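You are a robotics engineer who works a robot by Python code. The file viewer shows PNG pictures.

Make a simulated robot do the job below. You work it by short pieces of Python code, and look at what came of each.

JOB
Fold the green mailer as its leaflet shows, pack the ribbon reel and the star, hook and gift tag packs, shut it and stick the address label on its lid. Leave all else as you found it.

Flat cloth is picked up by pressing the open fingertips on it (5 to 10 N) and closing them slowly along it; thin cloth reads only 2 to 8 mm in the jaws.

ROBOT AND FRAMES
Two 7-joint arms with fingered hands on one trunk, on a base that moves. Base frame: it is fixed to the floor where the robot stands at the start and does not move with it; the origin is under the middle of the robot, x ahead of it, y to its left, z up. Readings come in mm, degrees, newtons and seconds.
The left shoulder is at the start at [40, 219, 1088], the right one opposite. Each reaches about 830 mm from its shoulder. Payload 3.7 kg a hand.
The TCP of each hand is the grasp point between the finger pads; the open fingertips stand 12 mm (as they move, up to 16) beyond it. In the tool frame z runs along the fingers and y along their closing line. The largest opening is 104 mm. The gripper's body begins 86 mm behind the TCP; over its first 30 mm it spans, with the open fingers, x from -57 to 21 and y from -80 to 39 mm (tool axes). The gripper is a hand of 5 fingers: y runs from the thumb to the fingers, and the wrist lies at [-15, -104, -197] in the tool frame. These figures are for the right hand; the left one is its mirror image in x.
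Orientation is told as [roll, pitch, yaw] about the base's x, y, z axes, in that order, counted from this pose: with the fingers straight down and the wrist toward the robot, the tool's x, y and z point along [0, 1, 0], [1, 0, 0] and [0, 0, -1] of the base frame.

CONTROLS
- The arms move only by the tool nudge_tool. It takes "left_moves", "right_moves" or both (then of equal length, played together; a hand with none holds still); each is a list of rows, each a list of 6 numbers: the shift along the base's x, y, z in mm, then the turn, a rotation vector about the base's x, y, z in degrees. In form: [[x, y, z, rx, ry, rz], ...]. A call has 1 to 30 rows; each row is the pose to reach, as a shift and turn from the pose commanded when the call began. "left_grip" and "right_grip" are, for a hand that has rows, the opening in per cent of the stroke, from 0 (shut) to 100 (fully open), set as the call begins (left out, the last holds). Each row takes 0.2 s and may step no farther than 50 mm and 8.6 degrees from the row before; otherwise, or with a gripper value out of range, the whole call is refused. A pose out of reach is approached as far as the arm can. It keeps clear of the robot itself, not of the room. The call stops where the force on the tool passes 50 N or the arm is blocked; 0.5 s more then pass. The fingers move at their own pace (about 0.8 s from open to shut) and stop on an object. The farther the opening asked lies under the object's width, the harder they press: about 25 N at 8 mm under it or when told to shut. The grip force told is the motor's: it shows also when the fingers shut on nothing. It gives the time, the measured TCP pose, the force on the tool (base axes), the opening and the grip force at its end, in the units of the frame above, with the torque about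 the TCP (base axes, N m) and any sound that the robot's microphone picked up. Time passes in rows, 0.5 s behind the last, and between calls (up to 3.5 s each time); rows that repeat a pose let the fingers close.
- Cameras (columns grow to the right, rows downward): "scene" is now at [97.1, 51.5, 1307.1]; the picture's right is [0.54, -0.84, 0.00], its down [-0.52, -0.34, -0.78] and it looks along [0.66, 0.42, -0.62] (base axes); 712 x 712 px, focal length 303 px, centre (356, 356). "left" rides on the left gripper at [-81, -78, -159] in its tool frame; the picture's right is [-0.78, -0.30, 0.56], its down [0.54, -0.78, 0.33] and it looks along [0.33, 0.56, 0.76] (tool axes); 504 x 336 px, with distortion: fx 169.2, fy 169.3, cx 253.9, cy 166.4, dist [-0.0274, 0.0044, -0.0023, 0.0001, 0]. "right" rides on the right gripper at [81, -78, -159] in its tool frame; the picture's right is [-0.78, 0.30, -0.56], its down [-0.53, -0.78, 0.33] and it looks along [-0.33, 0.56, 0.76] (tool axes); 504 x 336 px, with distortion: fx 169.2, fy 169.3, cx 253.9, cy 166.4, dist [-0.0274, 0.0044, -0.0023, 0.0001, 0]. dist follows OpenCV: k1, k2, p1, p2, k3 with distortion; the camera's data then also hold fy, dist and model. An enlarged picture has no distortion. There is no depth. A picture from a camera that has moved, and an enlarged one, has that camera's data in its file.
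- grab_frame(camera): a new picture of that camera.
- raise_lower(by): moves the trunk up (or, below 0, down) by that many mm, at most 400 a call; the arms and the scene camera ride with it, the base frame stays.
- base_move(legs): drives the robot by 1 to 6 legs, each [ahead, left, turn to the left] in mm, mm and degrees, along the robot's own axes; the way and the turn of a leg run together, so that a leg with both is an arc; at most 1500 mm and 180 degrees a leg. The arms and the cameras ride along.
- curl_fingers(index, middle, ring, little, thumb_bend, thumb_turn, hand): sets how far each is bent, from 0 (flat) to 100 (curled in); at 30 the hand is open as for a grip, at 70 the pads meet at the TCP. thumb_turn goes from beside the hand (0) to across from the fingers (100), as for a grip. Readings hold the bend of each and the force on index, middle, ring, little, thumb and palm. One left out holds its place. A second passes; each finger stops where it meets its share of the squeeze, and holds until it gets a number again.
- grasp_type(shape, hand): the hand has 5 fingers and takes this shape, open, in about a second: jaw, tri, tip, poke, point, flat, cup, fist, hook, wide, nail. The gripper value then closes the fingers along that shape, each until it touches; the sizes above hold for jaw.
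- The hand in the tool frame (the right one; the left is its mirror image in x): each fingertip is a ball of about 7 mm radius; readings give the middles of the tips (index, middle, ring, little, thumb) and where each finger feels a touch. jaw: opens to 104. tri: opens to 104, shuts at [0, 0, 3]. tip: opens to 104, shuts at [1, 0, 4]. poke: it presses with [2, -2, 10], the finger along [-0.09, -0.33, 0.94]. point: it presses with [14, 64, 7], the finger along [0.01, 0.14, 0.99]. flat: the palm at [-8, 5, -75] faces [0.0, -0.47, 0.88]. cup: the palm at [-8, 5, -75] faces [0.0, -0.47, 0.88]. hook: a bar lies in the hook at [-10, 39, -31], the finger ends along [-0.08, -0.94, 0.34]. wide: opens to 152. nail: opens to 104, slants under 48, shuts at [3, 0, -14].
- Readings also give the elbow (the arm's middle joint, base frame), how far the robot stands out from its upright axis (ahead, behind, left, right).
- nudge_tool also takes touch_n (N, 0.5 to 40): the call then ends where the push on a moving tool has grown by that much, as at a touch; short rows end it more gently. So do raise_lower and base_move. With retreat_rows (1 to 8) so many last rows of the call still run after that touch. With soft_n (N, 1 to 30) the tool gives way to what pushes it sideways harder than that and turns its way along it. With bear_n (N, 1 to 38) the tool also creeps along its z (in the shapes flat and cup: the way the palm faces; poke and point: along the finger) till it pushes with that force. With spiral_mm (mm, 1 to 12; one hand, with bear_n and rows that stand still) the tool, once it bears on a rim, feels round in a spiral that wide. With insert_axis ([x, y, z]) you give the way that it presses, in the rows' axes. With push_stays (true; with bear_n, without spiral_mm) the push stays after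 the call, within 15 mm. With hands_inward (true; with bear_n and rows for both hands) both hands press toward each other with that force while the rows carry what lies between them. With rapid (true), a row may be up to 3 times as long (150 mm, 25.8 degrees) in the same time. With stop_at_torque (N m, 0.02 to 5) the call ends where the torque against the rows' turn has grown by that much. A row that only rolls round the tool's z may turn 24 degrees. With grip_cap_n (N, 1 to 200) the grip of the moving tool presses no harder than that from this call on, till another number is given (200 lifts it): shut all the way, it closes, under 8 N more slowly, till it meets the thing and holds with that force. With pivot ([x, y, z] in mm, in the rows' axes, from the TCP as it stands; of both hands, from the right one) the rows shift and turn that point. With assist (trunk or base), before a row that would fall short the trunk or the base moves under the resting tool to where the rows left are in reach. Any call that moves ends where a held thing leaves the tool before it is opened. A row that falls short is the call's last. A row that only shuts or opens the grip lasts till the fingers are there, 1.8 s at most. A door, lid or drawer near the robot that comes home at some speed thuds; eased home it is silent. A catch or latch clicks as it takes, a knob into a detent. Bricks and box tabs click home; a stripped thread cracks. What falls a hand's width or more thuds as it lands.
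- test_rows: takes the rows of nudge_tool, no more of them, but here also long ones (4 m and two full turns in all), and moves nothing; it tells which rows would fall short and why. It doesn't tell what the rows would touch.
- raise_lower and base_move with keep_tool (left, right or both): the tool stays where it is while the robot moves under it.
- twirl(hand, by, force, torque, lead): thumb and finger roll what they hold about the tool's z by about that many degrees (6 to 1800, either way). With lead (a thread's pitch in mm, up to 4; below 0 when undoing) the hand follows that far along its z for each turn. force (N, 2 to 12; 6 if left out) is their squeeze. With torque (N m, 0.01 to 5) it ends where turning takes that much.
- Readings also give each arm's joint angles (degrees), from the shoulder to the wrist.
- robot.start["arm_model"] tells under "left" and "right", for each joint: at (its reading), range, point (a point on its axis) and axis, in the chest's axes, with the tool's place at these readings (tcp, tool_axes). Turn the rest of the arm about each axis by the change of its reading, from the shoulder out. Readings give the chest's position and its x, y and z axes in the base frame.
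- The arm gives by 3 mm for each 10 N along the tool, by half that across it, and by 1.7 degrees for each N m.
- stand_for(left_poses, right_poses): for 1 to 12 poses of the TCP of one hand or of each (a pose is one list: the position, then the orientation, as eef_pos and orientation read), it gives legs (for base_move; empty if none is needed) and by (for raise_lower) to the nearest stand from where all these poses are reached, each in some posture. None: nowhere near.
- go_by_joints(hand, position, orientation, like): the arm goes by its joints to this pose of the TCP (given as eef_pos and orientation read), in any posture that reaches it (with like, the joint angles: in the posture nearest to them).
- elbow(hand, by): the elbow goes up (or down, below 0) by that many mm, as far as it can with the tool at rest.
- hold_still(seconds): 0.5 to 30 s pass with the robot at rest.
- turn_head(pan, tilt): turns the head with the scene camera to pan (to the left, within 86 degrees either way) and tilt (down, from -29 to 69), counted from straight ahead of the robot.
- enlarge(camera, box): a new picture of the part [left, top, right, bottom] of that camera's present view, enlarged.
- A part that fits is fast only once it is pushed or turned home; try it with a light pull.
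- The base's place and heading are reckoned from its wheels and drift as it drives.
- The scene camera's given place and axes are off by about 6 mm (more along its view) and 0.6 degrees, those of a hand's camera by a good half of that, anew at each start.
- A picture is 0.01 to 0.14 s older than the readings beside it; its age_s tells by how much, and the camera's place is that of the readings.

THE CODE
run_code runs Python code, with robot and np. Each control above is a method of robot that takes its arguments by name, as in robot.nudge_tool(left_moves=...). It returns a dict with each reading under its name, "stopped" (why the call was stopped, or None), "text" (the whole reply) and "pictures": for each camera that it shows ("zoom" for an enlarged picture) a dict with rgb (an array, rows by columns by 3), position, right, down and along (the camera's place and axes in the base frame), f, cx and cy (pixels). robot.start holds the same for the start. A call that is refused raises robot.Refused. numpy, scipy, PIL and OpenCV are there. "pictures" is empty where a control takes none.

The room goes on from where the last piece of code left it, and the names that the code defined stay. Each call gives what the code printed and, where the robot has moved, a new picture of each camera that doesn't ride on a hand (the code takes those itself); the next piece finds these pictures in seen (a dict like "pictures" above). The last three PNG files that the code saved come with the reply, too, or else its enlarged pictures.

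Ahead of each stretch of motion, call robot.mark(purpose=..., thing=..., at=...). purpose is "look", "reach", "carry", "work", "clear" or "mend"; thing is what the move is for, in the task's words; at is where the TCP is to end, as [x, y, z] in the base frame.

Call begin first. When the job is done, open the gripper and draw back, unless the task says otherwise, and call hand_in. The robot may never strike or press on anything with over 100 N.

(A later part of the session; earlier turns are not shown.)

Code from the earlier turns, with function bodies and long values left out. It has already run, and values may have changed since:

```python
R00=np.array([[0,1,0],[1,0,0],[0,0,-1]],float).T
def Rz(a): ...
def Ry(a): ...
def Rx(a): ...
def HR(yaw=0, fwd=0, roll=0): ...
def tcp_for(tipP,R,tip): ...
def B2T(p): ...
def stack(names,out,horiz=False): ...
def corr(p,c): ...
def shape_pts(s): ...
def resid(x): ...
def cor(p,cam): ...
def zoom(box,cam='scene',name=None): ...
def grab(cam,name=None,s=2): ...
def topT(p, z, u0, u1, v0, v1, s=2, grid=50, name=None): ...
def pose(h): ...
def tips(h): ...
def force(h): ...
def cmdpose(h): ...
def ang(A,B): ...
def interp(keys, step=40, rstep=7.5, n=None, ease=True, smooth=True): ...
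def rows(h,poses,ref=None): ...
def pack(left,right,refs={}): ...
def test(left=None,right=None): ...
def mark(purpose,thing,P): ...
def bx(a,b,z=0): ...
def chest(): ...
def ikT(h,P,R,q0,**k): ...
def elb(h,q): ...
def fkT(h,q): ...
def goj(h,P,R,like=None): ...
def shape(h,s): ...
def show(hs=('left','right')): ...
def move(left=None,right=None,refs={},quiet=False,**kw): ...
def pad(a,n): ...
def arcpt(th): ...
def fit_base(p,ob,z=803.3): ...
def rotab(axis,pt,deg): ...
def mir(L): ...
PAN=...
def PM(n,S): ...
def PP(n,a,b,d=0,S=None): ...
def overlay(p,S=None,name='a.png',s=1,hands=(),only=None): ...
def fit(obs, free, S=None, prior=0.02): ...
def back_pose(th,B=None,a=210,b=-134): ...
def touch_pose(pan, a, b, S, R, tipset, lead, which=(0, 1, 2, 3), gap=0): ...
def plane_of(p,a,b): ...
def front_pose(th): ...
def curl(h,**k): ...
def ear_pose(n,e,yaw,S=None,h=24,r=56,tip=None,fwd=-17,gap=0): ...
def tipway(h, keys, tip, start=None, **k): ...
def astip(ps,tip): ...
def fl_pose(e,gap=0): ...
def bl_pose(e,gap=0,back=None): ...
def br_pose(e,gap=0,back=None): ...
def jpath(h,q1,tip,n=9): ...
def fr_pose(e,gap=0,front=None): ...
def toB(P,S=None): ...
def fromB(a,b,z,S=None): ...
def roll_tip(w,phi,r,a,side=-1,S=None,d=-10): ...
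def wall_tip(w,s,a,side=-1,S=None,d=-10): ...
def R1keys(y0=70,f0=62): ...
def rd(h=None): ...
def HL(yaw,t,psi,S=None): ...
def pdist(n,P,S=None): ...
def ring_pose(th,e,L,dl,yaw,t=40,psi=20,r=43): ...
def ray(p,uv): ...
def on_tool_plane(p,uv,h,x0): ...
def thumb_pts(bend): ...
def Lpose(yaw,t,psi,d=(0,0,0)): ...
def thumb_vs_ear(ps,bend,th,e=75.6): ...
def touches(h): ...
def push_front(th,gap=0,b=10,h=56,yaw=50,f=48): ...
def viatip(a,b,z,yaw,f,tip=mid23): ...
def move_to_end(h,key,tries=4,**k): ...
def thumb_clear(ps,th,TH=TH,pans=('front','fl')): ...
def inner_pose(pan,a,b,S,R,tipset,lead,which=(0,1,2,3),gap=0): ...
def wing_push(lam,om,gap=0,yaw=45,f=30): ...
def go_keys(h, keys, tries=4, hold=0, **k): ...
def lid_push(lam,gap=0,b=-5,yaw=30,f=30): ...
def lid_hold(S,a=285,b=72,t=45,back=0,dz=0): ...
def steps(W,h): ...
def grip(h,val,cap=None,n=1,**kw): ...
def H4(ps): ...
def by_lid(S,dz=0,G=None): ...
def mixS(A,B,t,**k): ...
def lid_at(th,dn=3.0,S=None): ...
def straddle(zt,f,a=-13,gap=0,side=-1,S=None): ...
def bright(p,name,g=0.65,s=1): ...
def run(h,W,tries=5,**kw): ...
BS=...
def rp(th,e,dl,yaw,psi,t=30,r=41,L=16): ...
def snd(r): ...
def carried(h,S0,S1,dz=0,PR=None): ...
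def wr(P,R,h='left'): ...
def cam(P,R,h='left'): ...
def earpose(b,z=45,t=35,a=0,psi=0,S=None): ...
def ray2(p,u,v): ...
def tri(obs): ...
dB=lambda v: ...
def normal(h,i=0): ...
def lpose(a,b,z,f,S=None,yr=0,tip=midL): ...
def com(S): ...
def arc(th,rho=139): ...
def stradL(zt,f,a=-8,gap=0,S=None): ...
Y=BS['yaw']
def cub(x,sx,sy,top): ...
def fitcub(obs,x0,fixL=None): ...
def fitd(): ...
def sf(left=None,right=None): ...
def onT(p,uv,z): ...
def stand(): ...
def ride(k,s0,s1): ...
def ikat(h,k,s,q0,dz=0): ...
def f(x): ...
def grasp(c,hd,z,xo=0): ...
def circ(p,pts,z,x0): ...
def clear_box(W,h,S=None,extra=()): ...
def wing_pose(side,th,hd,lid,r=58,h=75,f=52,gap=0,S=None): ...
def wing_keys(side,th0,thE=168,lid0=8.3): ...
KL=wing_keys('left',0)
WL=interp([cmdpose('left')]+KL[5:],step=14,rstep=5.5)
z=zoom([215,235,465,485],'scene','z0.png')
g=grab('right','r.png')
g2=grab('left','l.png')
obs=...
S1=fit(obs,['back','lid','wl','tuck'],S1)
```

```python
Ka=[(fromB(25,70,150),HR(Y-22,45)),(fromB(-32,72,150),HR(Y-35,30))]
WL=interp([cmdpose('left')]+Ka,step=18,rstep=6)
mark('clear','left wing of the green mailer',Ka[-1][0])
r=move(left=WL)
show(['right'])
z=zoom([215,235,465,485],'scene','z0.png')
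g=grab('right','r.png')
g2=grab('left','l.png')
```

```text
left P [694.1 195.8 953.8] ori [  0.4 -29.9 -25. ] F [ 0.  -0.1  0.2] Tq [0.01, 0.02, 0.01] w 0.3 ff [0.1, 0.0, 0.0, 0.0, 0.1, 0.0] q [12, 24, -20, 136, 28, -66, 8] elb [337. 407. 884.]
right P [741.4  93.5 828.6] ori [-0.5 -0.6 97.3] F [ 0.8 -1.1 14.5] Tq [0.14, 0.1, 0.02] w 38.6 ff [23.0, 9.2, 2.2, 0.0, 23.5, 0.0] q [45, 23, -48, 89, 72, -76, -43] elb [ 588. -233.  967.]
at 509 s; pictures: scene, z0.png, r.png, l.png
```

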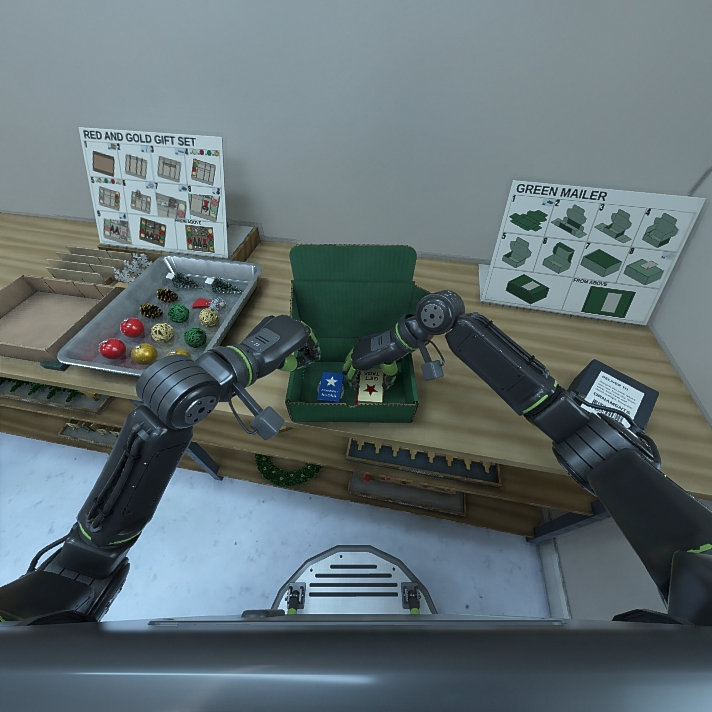

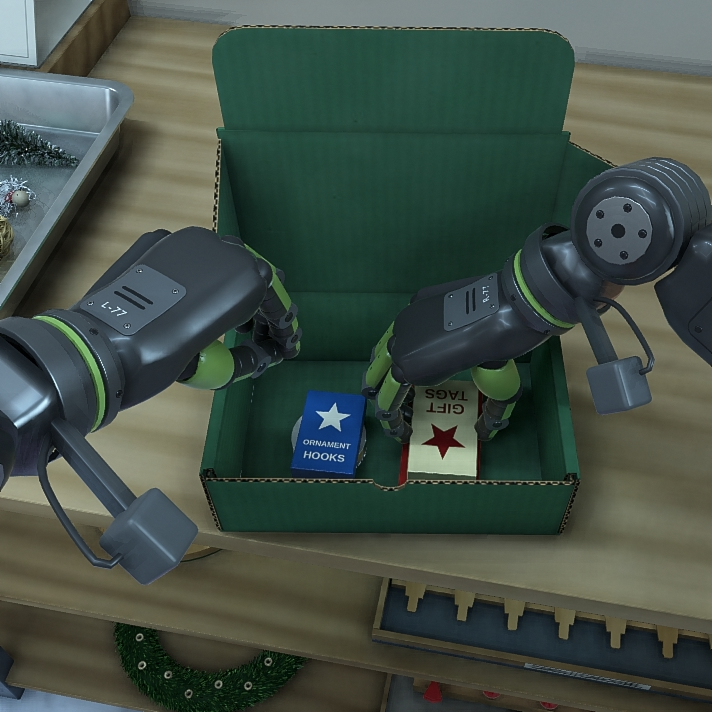

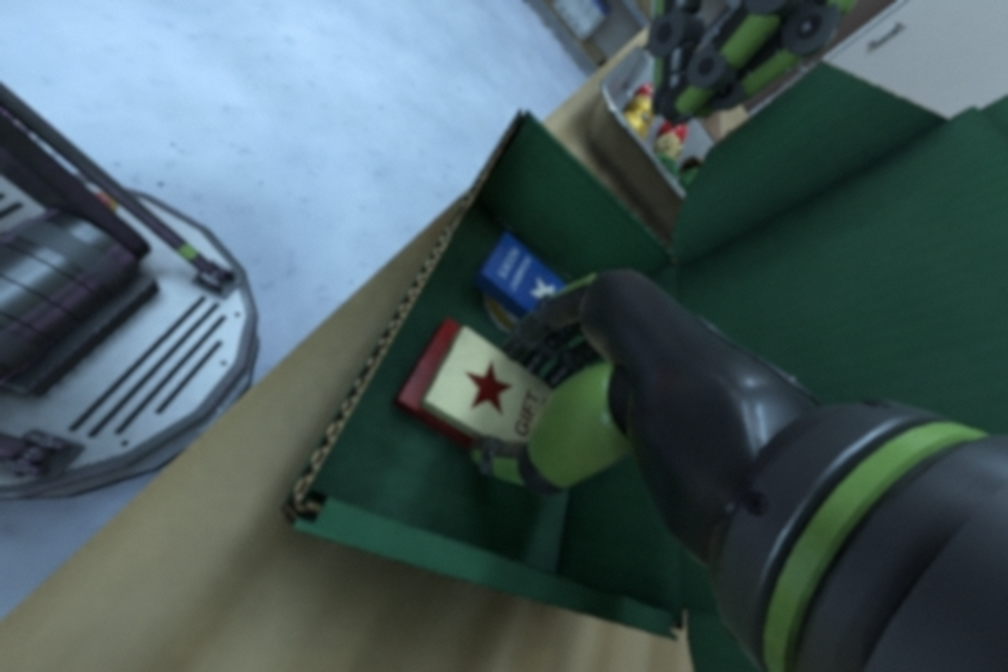

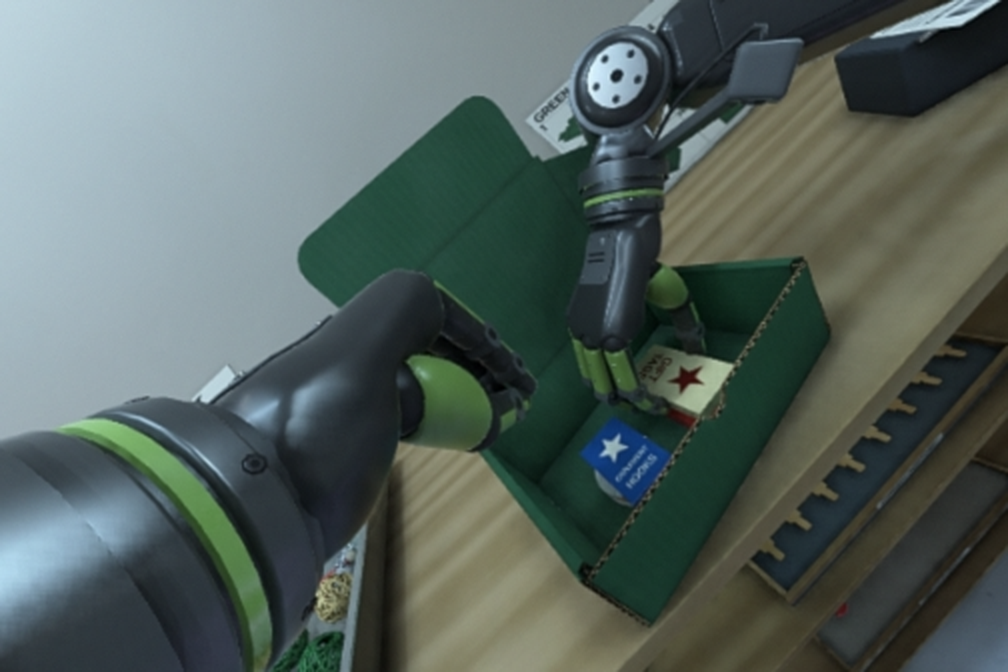

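```python
obs=[(z,'lid',305,109.5,(217,128)),(z,'lid',305,-109.5,(570,132)),(z,'wl',275,177.5,(215,228)),
     (g,'wl',275,177.5,(826/2,64/2)),(g,'lid',305,109.5,(975/2,108/2)),(z,'tuck',376,0,(393,28)),(g2,'lid',305,-109.5,(534/2,156/2)),(z,'base',-77.5,120.5,(219,531),-3),(z,'base',-77.5,-120.5,(566,533),-3),(g,'back',154,109.5,(672/2,262/2))]
S1['wl']=95
S1=fit(obs,['u','v','yaw','back','lid','wl','tuck'],S1)
overlay(z,S1,'a.png')
zh=zoom([300,350,420,420],'scene','b.png')
for nm,uv in (('hooksTL',(307,392)),('hooksTR',(366,395)),('hooksBL',(292,470)),('hooksBR',(356,474))):
    print(nm,np.round(toB(onT(z,uv,803.3+28),S1),1))
```

```text
{'u': 739.5, 'v': 129.1, 'yaw': 9.2, 'back': 86.0, 'lid': 3.2, 'wl': 90.3, 'tuck': 3.5} res [ 2.3 -0.5 -2.3 -1.7 -0.4  7.   5.  -2.2 -0.5  3.4  0.6  0.   0.5  1.7  3.6  0.5 -6.   0.6  1.7  2.9]
hooksTL [23.7 65.3 28. ]
hooksTR [21.2 20.3 28. ]
hooksBL [-45.1  70.9  28. ]
hooksBR [-48.1  25.4  28. ]
at 509 s; pictures: a.png, b.png
```

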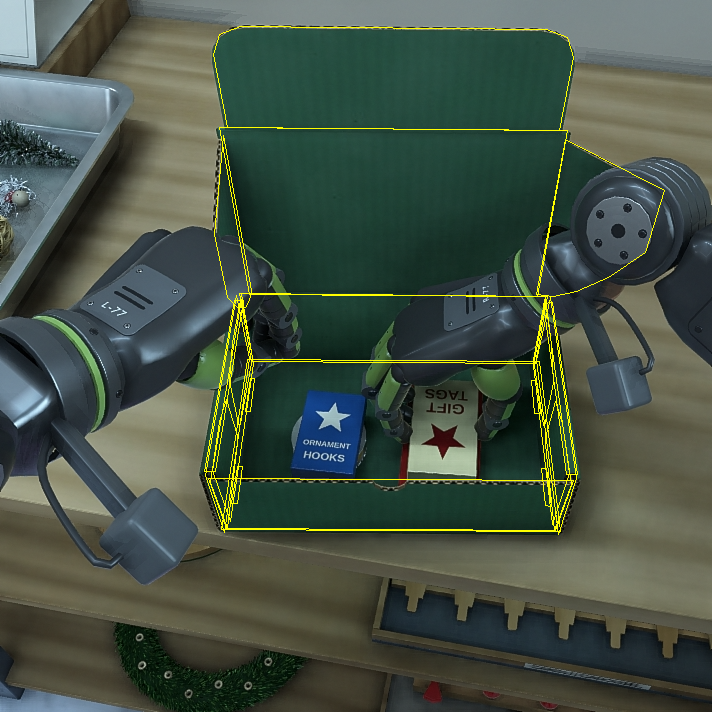

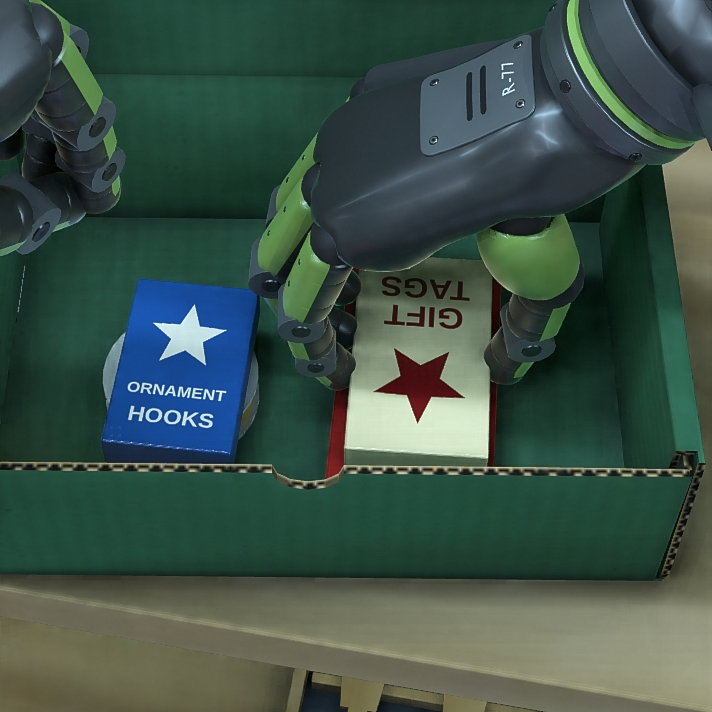

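```python
BS.update(u=739.1,v=129.3,yaw=9.5,back=86.0,lid=3.5,wl=90.0,tuck=2.0);Y=BS['yaw']
Ranc=Rz(Y)@Ry(-12)@Rz(-35)@R00
print(np.round(Rz(-Y)@Ranc,2))
Panc=tcp_for(fromB(-17,46,28+7),Ranc,[2,2,3.5]);print(np.round(toB(Panc),1))
S2=dict(BS);S2['lid']=18
print(clear_box([(Panc,Ranc)],'left',S2,extra=[(-58,-10,-100),(-58,-40,-120)]),clear_box([(Panc,Ranc)],'left',BS))
print(np.round(toB(Panc+Ranc@[-81,-78,-159])),np.round(toB(Panc+Ranc@[15,-104,-197])))
KR=wing_keys('right',18,170,5)
for P,R in KR: print(np.round(toB(P)),np.round(toB(P+R@[81,-78,-159])),np.round(toB(P+R@[-15,-104,-197])))
Pr,Rr=pose('right');ref=(Pr-[0,0,0.63*14],Rr)
W1=[(Pr+[0,0,1],Rr),(Pr+[0,0,2],Rr)]+interp([(Pr+[0,0,2],Rr),(fromB(-8,-40,70),HR(Y+87)),(fromB(-16,-62,108),HR(Y+87,6))],step=24)
PpreR,RpreR,_=wing_pose('right',18,90,3.5,gap=14)
K2=[(fromB(-22,-150,135),HR(Y+86,26)),(fromB(10,-228,150),HR(Y+86,44)),(fromB(75,-215,150),HR(Y+90,52)),(PpreR,RpreR)]
W2=interp([W1[-1]]+K2,step=26,rstep=6)
print(len(W1),len(W2),np.round(toB(PpreR)))
print(clear_box(W1+W2[:-4],'right'))
print([(int(min(pdist('wr',P+R@np.array(t),BS)[0] for t in [(6,7,4),(0,-8,3),(-11,7,4),(-42,10,-12),(20,-55,-70),(10,35,-30),(-50,35,-30),(81,-78,-159)]))) for P,R in W2])
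WLa=interp([cmdpose('left'),(Panc+dB([-8,8,70]),Ranc),(Panc+[0,0,8],Ranc)],n=len(W2))
test(right=[W1[-1]]+K2+KR)
test(left=WLa)
```

```text
[[ 0.6  0.8  0.2]
 [ 0.8 -0.6  0. ]
 [ 0.1  0.2 -1. ]]
[-20.5  45.5  37.8]
[(20, 'front', (-20, -55, -70))] [(20, 'front', (-20, -55, -70))]
[-161.   24.  170.] [-136.  117.  215.]
[  78. -175.  147.] [  -3. -348.  183.] [  93. -394.  186.]
[  48. -169.  140.] [ -33. -343.  176.] [  63. -389.  179.]
[  41. -164.  139.] [ -40. -337.  176.] [  56. -383.  179.]
[  29. -145.  142.] [ -70. -309.  178.] [  20. -365.  181.]
[  27. -122.  147.] [-113. -252.  183.] [ -42. -331.  186.]
[ 36. -97. 152.] [-135. -184.  188.] [ -87. -279.  191.]
[ 53. -76. 152.] [-137.  -98.  189.] [-126. -204.  192.]
[ 74. -61. 149.] [-113.  -21.  185.] [-136. -125.  188.]
7 14 [  93. -179.  147.]
[(19, 'ir', (0, -45, 5)), (23, 'ir', (0, -45, 5)), (23, 'ir', (0, -45, 5))]
[74, 66, 58, 50, 42, 30, 32, 48, 54, 43, 34, 23, 21, 19]
TEST: every row is in reach
right fingertips at the last pose, as now bent (base frame): [[626.0, 563.0, 966.0], [640.0, 554.0, 966.0], [653.0, 542.0, 968.0], [659.0, 524.0, 972.0], [611.0, 529.0, 921.0]]
TEST: every row is in reach
left fingertips at the last pose, as now bent (base frame): [[485.0, 548.0, 845.0], [480.0, 564.0, 848.0], [479.0, 579.0, 853.0], [476.0, 594.0, 867.0], [477.0, 553.0, 847.0]]
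at 509 s; pictures: scene
```

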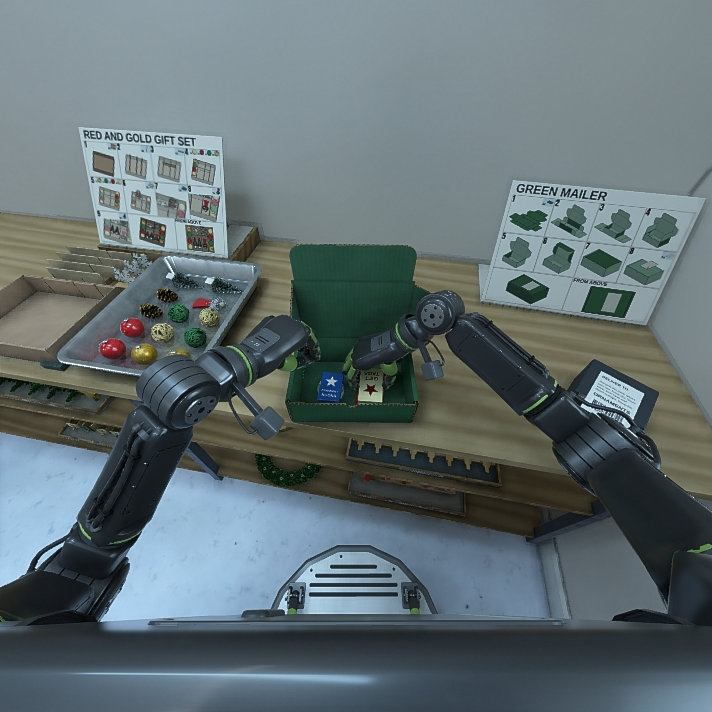

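```python
Ranc=Rz(Y)@Ry(-12)@Rz(-42)@R00
Panc=tcp_for(fromB(-17,46,28+7),Ranc,[2,2,3.5])
print([int(pdist('wl',Panc+Ranc@np.array(t),S2)[0]) for t in [(58,20,-90),(55,40,-60),(58,-10,-100),(57,-40,-100),(50,-80,-120),(45,-70,-150)]],np.round(toB(Panc+Ranc@[-81,-78,-159])))
mark('clear','gift tag pack',W1[-1][0])
r=move(right=W1,refs={'right':ref},right_grip=60)
mark('reach','right wing of the green mailer',PpreR)
W2=interp([cmdpose('right')]+K2,step=26,rstep=6)
n=len(W2)
Pl=cmdpose('left')
WLa=interp([Pl,(Panc+dB([-10,14,80]),Ranc),(Panc+[0,0,8],Ranc)],n=n)
r=move(right=W2+[W2[-1]],left=WLa+[WLa[-1]],right_grip=0)
print(np.round(toB(pose('right')[0]),1),np.round(toB(pose('left')[0]),1))
z=zoom([215,235,465,485],'scene','z0.png')
g2=grab('left','l.png')
```

```text
[32, 48, 13, 29, 67, 62] [-163.   38.  170.]
right P [732.2  65.  913. ] ori [ 0.3 -5.1 96.2] F [ 0.  -0.3  0.3] Tq [0.02, -0.02, -0.02] w 63.5 ff [0.0, 0.1, 0.0, 0.0, 0.0, 0.0] q [47, 29, -41, 99, 81, -82, -37] elb [ 593. -267.  986.]
left P [710.2 170.7 849.9] ori [  8.   -8.8 -33.2] F [ 0.9 -0.4  0.4] Tq [-0.01, 0.03, -0.01] w 0.3 ff [0.0, 0.0, 0.0, 0.1, 0.0, 0.1] q [22, 22, -36, 120, 23, -76, 4] elb [385. 396. 893.]
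right P [859.7 -30.6 947.7] ori [  0.  -52.4  99.7] F [ 0.2 -0.6 -0.2] Tq [-0.03, 0.01, -0.04] w 0.0 ff [0.0, 0.1, 0.0, 0.0, 0.0, 0.0] q [54, 23, -18, 36, 117, -99, -91] elb [ 617. -242. 1012.]
[  92.6 -177.6  144.4] [-21.7  45.6  46.6]
at 515 s; pictures: scene, z0.png, l.png
```

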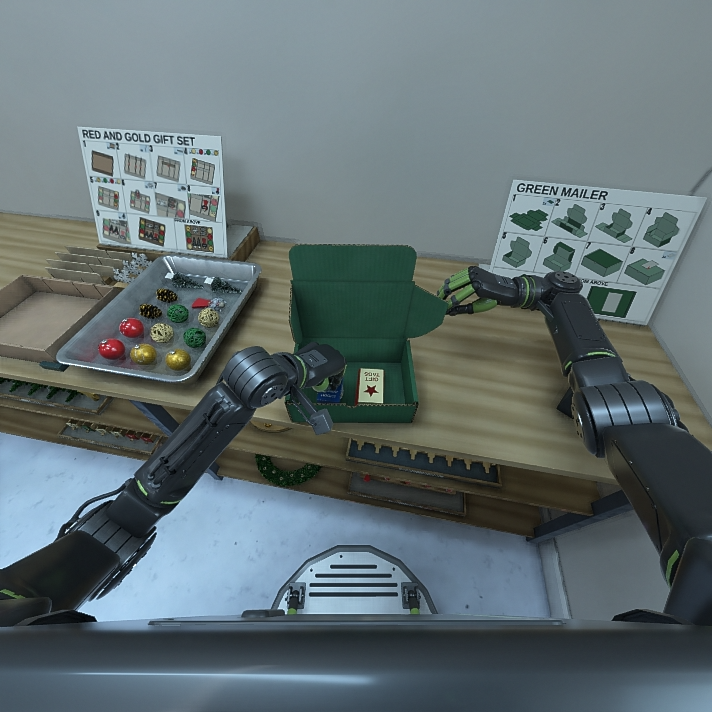

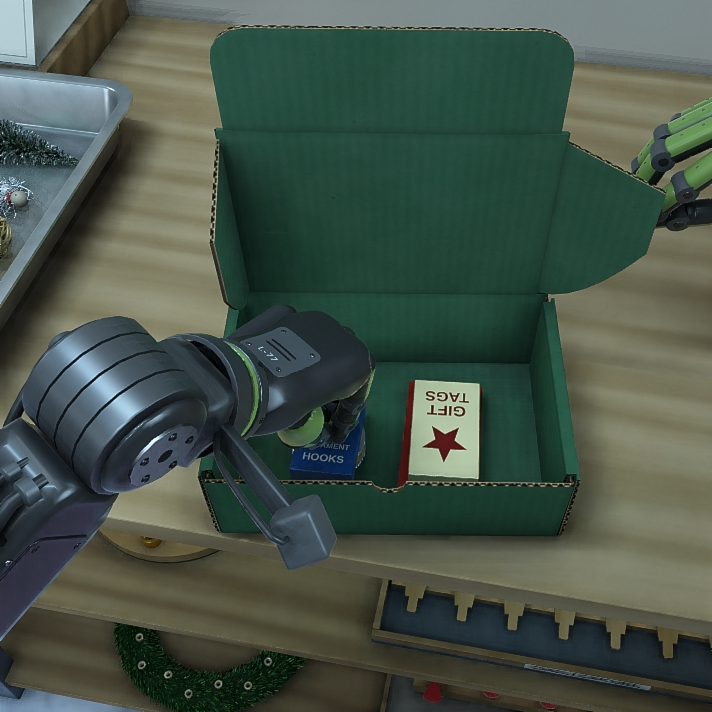

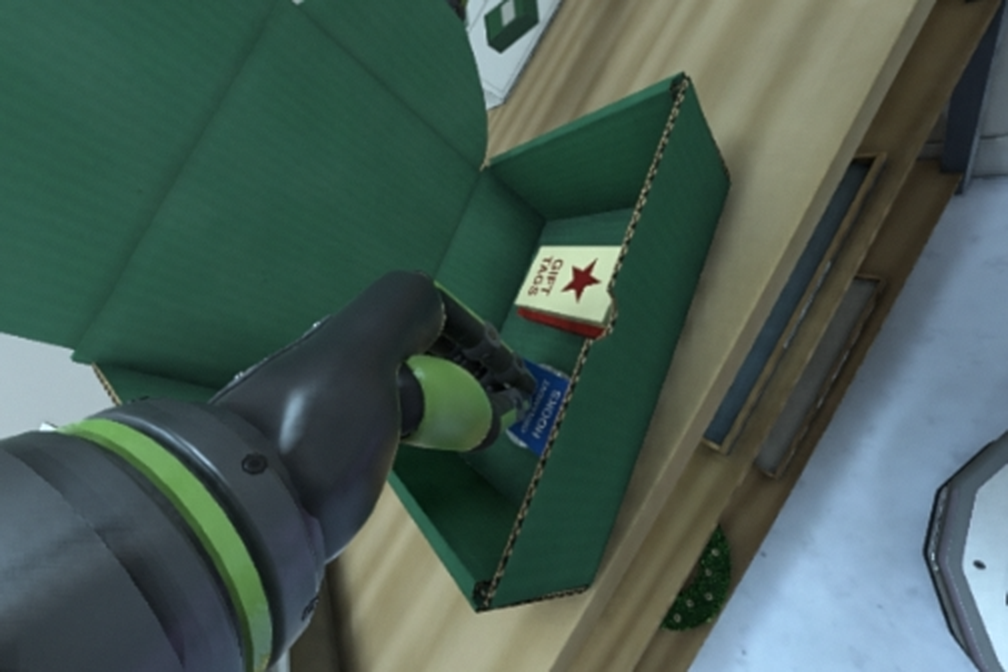

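```python
mark('work','green mailer',Panc)
Wd=[(Panc+[0,0,3],Ranc),(Panc+[0,0,-1],Ranc),(Panc+[0,0,-5],Ranc)]
r=move(left=Wd,touch_n=4)
r=move(left=[cmdpose('left')]*3,bear_n=14,push_stays=True)
print(np.round(toB(pose('left')[0]),1));touches('left')
def wing_keys(side,th0,thE=168,lid0=8.3,r=58):
    sg=1 if side=='left' else -1
    out=[]
    for th in [th0,th0+17,52,72,95,120,145,thE]:
        hd=np.interp(th,[0,60,120,168],[-90,-90,-52,-13])*sg
        lid=lid0+12*np.cos(np.radians(th))*min(1,(th-th0)/17)
        P,R,S=wing_pose(side,th,hd,lid,r=r);out.append((P,R))
    return out
KR=wing_keys('right',18,172,5,r=55)
if force('left')[2]>9:
    mark('work','right wing of the green mailer',KR[-1][0])
    W=interp([cmdpose('right')]+KR[:5],step=16,rstep=5)
    r=move(right=W);show(['left'])
    W=interp([cmdpose('right')]+KR[5:],step=14,rstep=5.5);test(right=W)
z=zoom([215,235,465,485],'scene','z0.png')
g2=grab('left','l.png')
```

```text
NOTE: ["stopped in row 3 (left hand): the force on the tool changed by as much as was asked; the commanded pose now lies on the row's line, as far along as the tool got"]
left P [711.3 172.  844.2] ori [  8.   -8.8 -33.2] F [-0.  -0.2  0.8] Tq [-0.02, -0.02, -0.03] w 0.3 ff [0.1, 0.0, 0.0, 0.0, 0.1, 0.1] q [21, 22, -37, 119, 22, -75, 3] elb [382. 398. 892.]
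left P [711.4 171.4 843.3] ori [  7.9  -9.3 -33.2] F [-2.8  0.3 12.5] Tq [-0.04, 0.04, -0.06] w 0.3 ff [0.0, 0.1, 0.0, 0.1, 0.0, 0.1] q [21, 22, -37, 119, 22, -74, 3] elb [382. 398. 892.]
[-20.3  46.1  40. ]
[] [0.0, 0.1, 0.0, 0.1, 0.0, 0.1] [71.0, 71.0, 71.0, 71.0, 72.0, 100.0] [0.0, -2.8, 2.4]
right P [788.3  11.2 950. ] ori [  0.  -51.9  77.2] F [-0.2 -1.5 -0.2] Tq [-0.06, -0.0, -0.01] w 0.0 ff [0.0, 0.0, 0.0, 0.0, 0.0, 0.1] q [19, 29, -9, 95, 110, -59, -67] elb [ 488. -295.  914.]
left P [713.2 171.2 844.8] ori [  7.9  -9.4 -33.2] F [-1.3  1.6 13.4] Tq [-0.04, 0.02, -0.02] w 0.3 ff [0.1, 0.0, 0.0, 0.0, 0.0, 0.1] q [21, 21, -37, 118, 22, -74, 3] elb [382. 398. 892.]
TEST: every row is in reach
right fingertips at the last pose, as now bent (base frame): [[621.0, 554.0, 951.0], [636.0, 543.0, 950.0], [648.0, 534.0, 954.0], [657.0, 519.0, 963.0], [625.0, 546.0, 950.0]]
at 520 s; pictures: scene, z0.png, l.png
```

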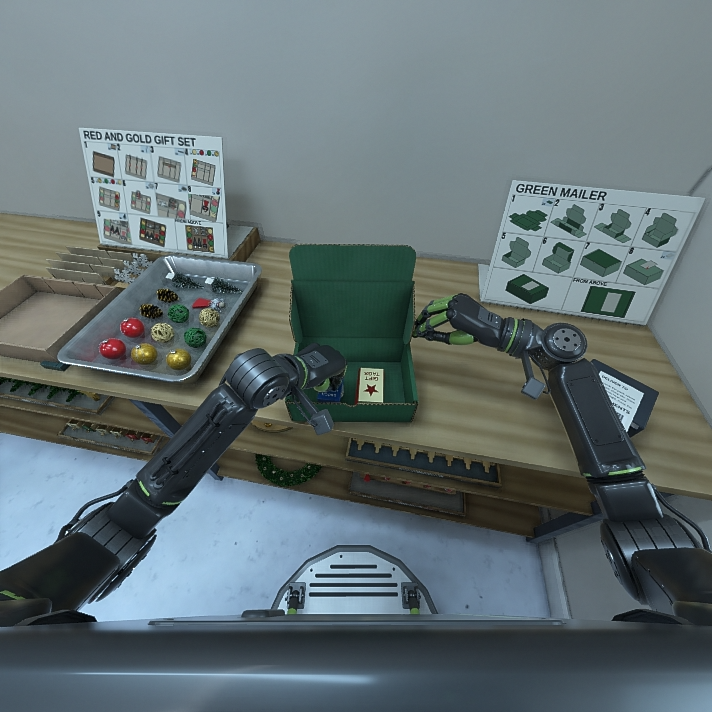

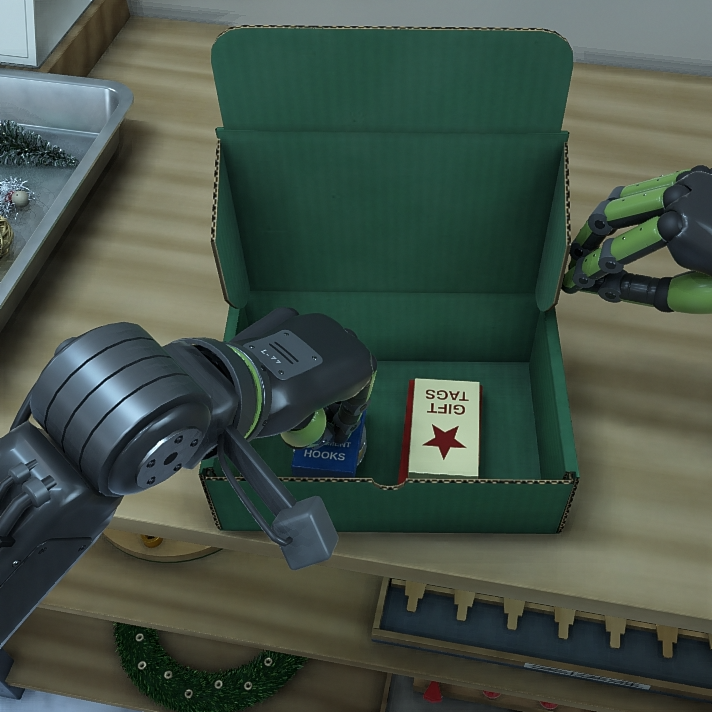

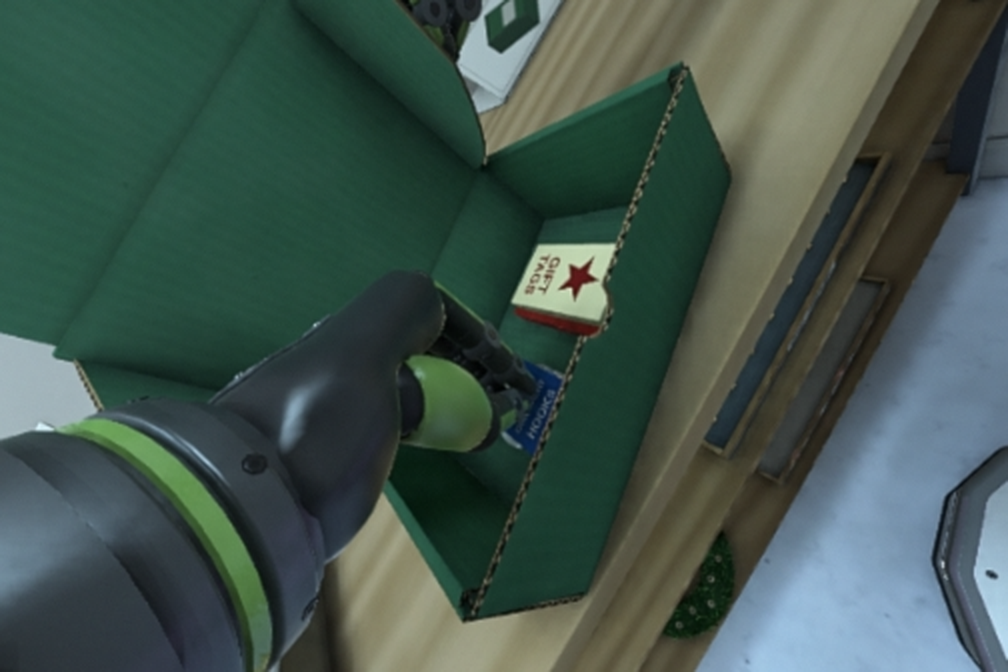

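```python
r=move(right=W+[W[-1]]);show(['left']);touches('right');print(np.round(toB(pose('right')[0]),1))
z=zoom([215,225,465,475],'scene','z0.png')
g=grab('right','r.png')
g2=grab('left','l.png')
```

```text
right P [823.3  81.8 954.6] ori [  0.2 -52.2  22.4] F [-1.6 -1.6  0.3] Tq [-0.06, -0.01, -0.03] w 0.0 ff [0.1, 0.1, 0.1, 0.0, 0.0, 0.0] q [4, -8, -14, 116, -3, -32, -4] elb [ 384. -109.  854.]
left P [713.3 171.4 844.8] ori [  7.9  -9.7 -33.2] F [-1.8  0.2 14.1] Tq [-0.1, -0.02, 0.0] w 0.3 ff [21.8, 0.0, 0.0, 0.1, 0.0, 0.0] q [21, 21, -37, 118, 22, -73, 3] elb [382. 393. 893.]
[] [0.1, 0.1, 0.1, 0.0, 0.0, 0.0] [70.0, 72.0, 71.0, 71.0, 73.0, 100.0] [-2.4, -1.1, -0.7]
[ 75.2 -60.7 151.3]
at 523 s; pictures: scene, z0.png, r.png, l.png
```

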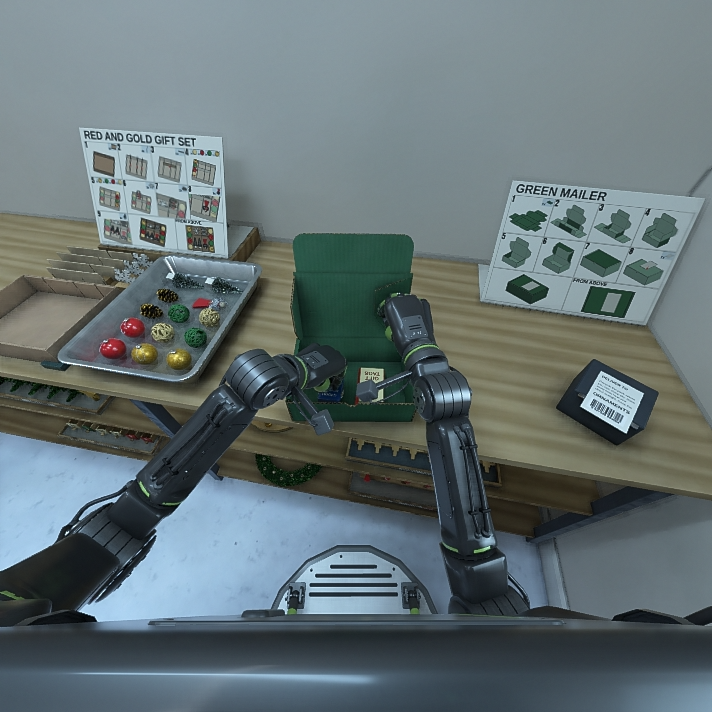

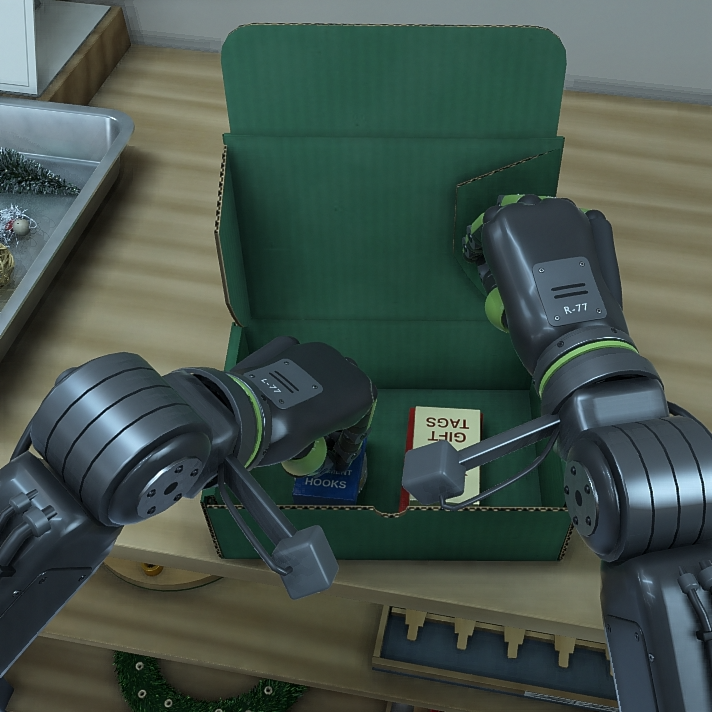

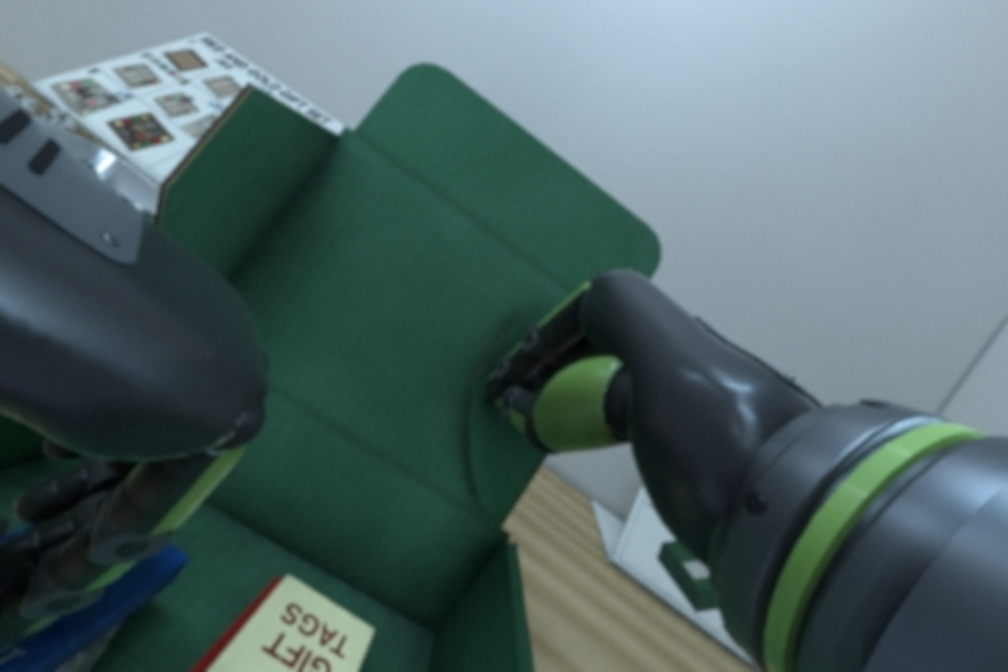

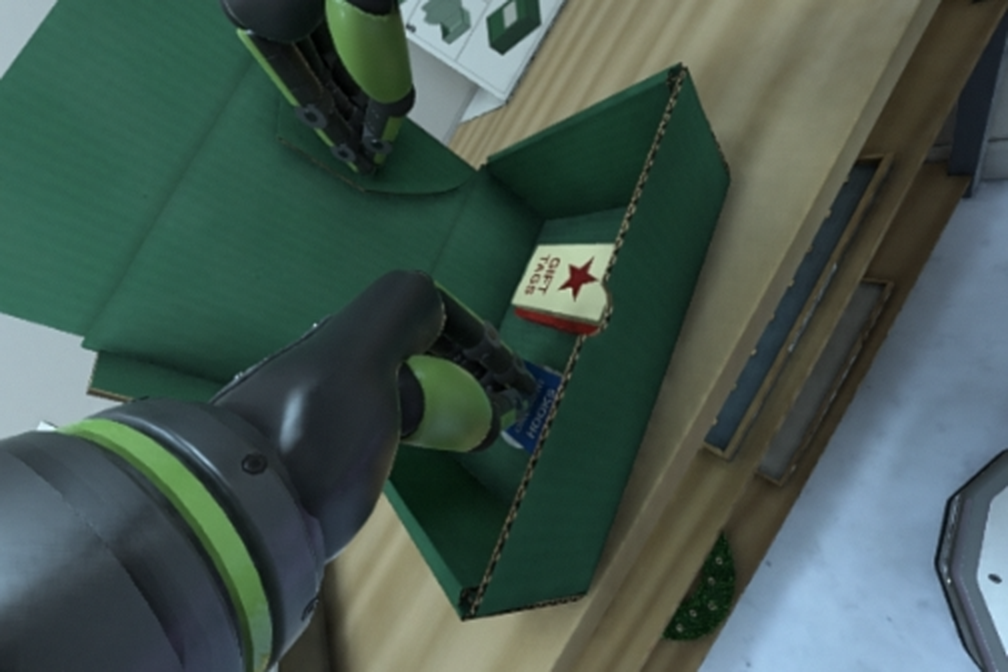

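```python
obs=[(z,'lid',305,109.5,(224,134)),(z,'lid',305,-109.5,(565,137)),(z,'wr',275,-177.5,(457,185)),(z,'wl',220,177.5,(216,233)),
     (g2,'wr',275,-177.5,(278/2,141/2)),(g2,'wr',220,-177.5,(362/2,189/2)),(g2,'lid',305,109.5,(83/2,347/2)),(g2,'wl',275,177.5,(89/2,392/2)),(z,'tuck',376,0,(394,25)),(g,'wl',275,177.5,(249/2,87/2)),(g,'wl',220,177.5,(163/2,190/2)),(g,'lid',305,109.5,(345/2,127/2))]
obs=[o for i,o in enumerate(obs) if i!=3]
S1=dict(BS);S1['wr']=170;S1['lid']=-5
S1=fit(obs,['back','lid','wl','wr','tuck'],S1)
overlay(z,S1,'a.png',only=('lid','wl','wr','tuck','back'));overlay(g2,S1,'b.png',s=2,only=('lid','wl','wr','tuck','back'));overlay(g,S1,'c.png',s=2,only=('lid','wl','wr','tuck','back'))
```

```text
{'back': 82.4, 'lid': -0.4, 'wl': 89.0, 'wr': 170.3, 'tuck': -2.5} res [-0.2  2.5 -3.5  1.4 -0.7  0.4  0.1 -0.6  1.8  2.1  0.7  0.5 -1.   1.6 -1.  -0.   1.4  0.4  0.3  0.5  0.4  2.2]
at 523 s; pictures: a.png, b.png, c.png
```

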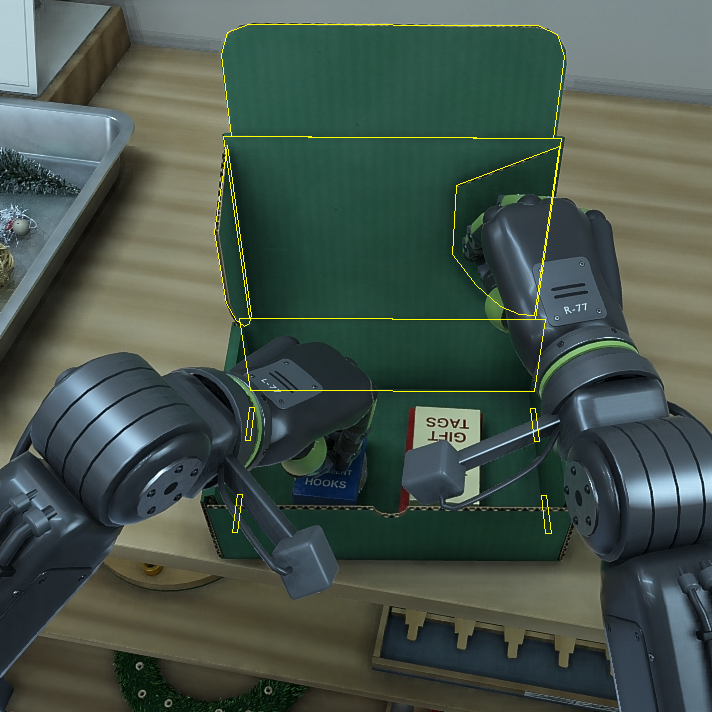

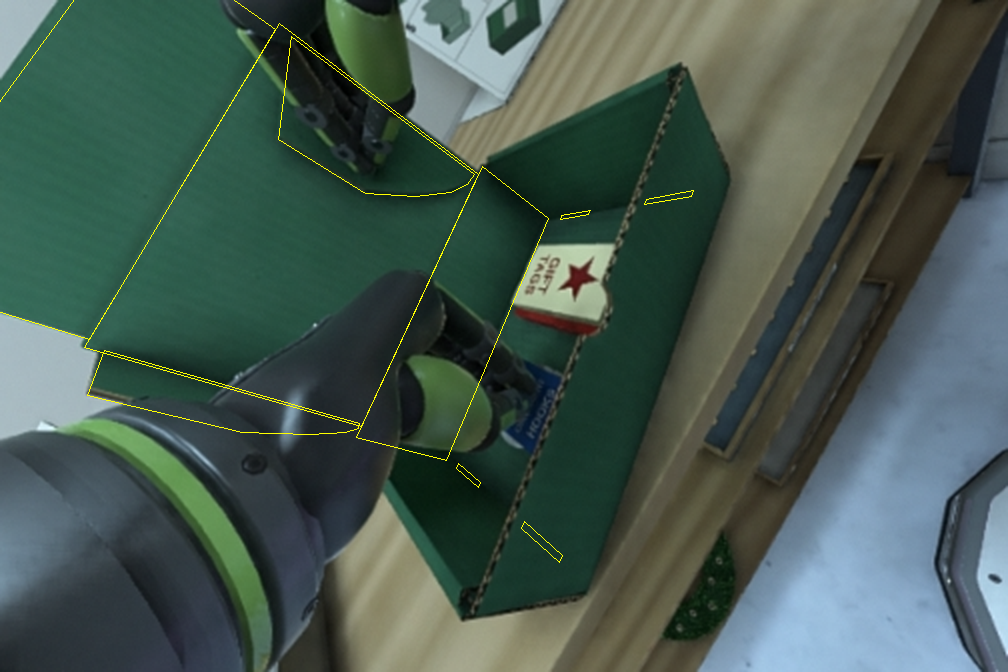

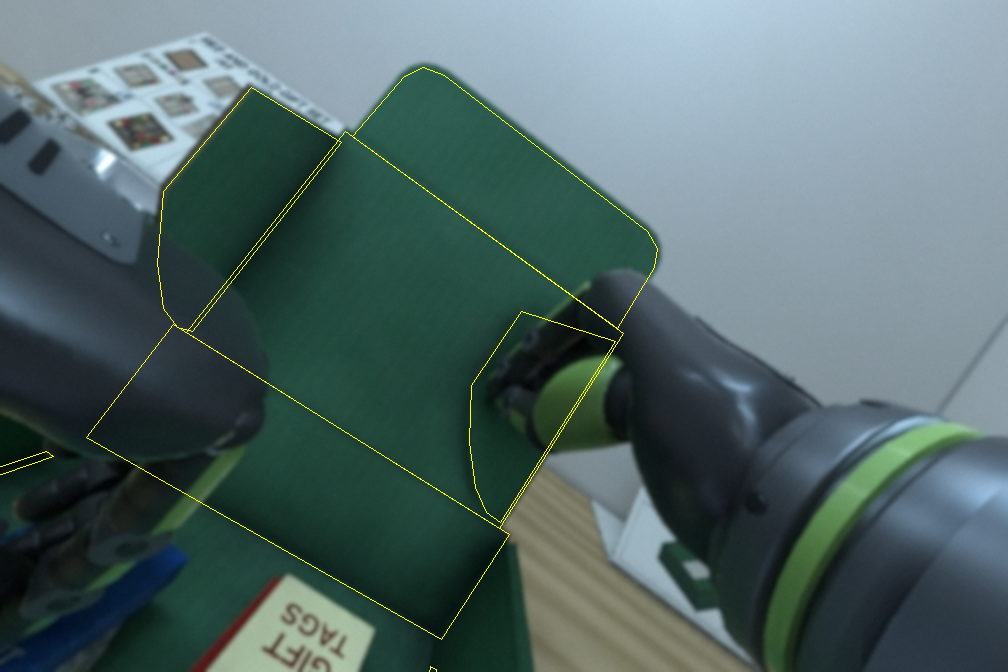

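```python
BS.update(wl=89.0,wr=90.0,lid=3.0,tuck=0.0,back=86.0)
def SK(f,sk,hd=0): return Rz(Y+hd)@Ry(-f)@Rx(sk)@R00
def St(phi,psi,S=None):
    S=dict(S or BS);S['lid']=90+phi-S['back'];S['tuck']=psi;return S
def pinch_pose(phi,psi,f,r=49,b=-48,sk=24):
    R=SK(f,sk);return PP('tuck',305+r,b,-1.5,St(phi,psi))-R@np.array([0,0,3.5]),R
KT=[pinch_pose(*x) for x in [(-1,0,26),(8,10,34),(14,22,44),(14,42,56),(14,64,67),(14,86,76)]]
KT2=[pinch_pose(*x) for x in [(25,76,76),(37,65,76),(48,55,76)]]
for P,R in KT+KT2: print(np.round(toB(P)),'cam',np.round(toB(P+R@[81,-78,-159])),'wr',np.round(toB(P+R@[-15,-104,-197])))
P0,R0=cmdpose('right')
Ka=[(P0+dB([3.5,0,0]),R0),(fromB(30,-68,155),HR(Y+20,47)),(fromB(-22,-66,172),HR(Y+24,38))]
Pp,Rp=KT[0]
Kb=[(fromB(-5,-58,255),SK(30,24)),(fromB(42,-52,312),Rp),(Pp+dB([-6,-3,28]),Rp),(Pp,Rp)]
W=interp([(P0,R0)]+Ka+Kb,step=25)
print(len(W));test(right=Ka+Kb+KT+KT2)
hp=[(6,30,3),(-11,30,4),(-28,31,0),(-43,30,-16),(0,-31,2),(20,-55,-70),(-55,40,-60),(-58,20,-90),(-57,-40,-100),(0,-45,-30)]
for P,R in W[6:]:
    d=min((pdist(n,P+R@np.array(t),BS)[0],n,t) for t in hp for n in ('lid','tuck','wr'));print(np.round(toB(P)),int(d[0]),d[1:])
```

```text
[ 85. -49. 278.] cam [-63. -40. 404.] wr [ -85. -143.  388.]
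[ 45. -49. 274.] cam [-119.  -40.  378.] wr [-139. -143.  360.]
[ 15. -49. 263.] cam [-165.  -40.  337.] wr [-180. -143.  316.]
[  3. -49. 251.] cam [-188.  -40.  285.] wr [-199. -143.  262.]
[ -5. -49. 233.] cam [-199.  -40.  231.] wr [-205. -143.  205.]
[ -5. -49. 214.] cam [-197.  -40.  181.] wr [-199. -143.  155.]
[-32. -49. 203.] cam [-224.  -40.  171.] wr [-226. -143.  144.]
[-59. -49. 186.] cam [-251.  -40.  153.] wr [-253. -143.  127.]
[-80. -49. 166.] cam [-272.  -40.  133.] wr [-274. -143.  107.]
17
TEST: every row is in reach
right fingertips at the last pose, as now bent (base frame): [[502.0, 450.0, 968.0], [518.0, 442.0, 965.0], [531.0, 435.0, 966.0], [543.0, 418.0, 970.0], [508.0, 443.0, 965.0]]
[-20. -65. 188.] 20 ('wr', (-43, 30, -16))
[-16. -63. 214.] 36 ('wr', (-28, 31, 0))
[ -9. -60. 241.] 53 ('wr', (-28, 31, 0))
[ -2. -57. 264.] 53 ('tuck', (-28, 31, 0))
[ 12. -55. 288.] 40 ('tuck', (-28, 31, 0))
[ 29. -53. 307.] 27 ('tuck', (-28, 31, 0))
[ 49. -52. 312.] 18 ('tuck', (-28, 31, 0))
[ 75. -53. 307.] 24 ('tuck', (-11, 30, 4))
[ 83. -51. 297.] 25 ('tuck', (6, 30, 3))
[ 85. -50. 283.] 23 ('tuck', (6, 30, 3))
[ 85. -49. 278.] 23 ('tuck', (6, 30, 3))
at 523 s; pictures: scene
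```

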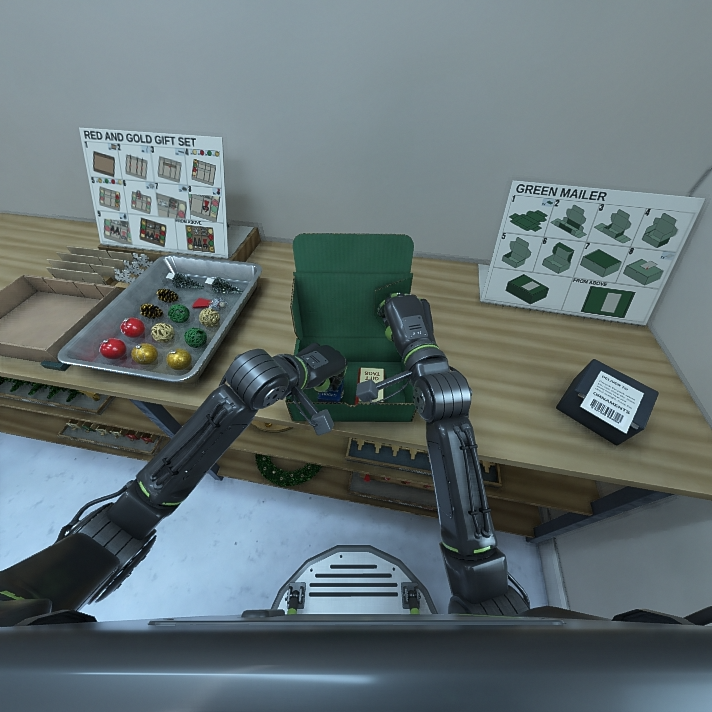

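```python
mark('clear','right wing of the green mailer',Ka[-1][0])
W=[Ka[0]]+interp(Ka,step=20,rstep=6)
r=move(right=W)
mark('reach','tuck flap of the green mailer',Pp)
W=interp([cmdpose('right')]+Kb,step=24,rstep=6)
r=move(right=W+[W[-1]],right_grip=45);show(['left'])
z=zoom([215,215,465,465],'scene','z0.png')
g=grab('right','r.png')
g2=grab('left','l.png')
```

```text
right P [730.4  58.8 972.4] ori [  0.  -37.8  33.6] F [ 0.5  0.  -0.3] Tq [0.02, -0.03, 0.01] w 0.0 ff [0.0, 0.0, 0.1, 0.0, 0.0, 0.0] q [7, 13, -22, 138, 8, -64, 10] elb [ 420. -217.  860.]
right P [ 829.6   96.8 1080.8] ori [ 23.8 -26.1   9.3] F [-0.5 -0.2  0.3] Tq [0.0, -0.03, -0.01] w 46.0 ff [0.1, 0.0, 0.0, 0.0, 0.0, 0.0] q [45, 12, -26, 117, 18, -84, 43] elb [ 592. -180.  960.]
left P [713.7 171.4 844.8] ori [  7.8  -9.5 -33.2] F [-1.7  0.2 13.1] Tq [-0.12, 0.01, -0.05] w 0.3 ff [21.8, 0.0, 0.1, 0.0, 0.1, 0.0] q [21, 21, -37, 118, 22, -73, 3] elb [379. 396. 895.]
at 529 s; pictures: scene, z0.png, r.png, l.png
```

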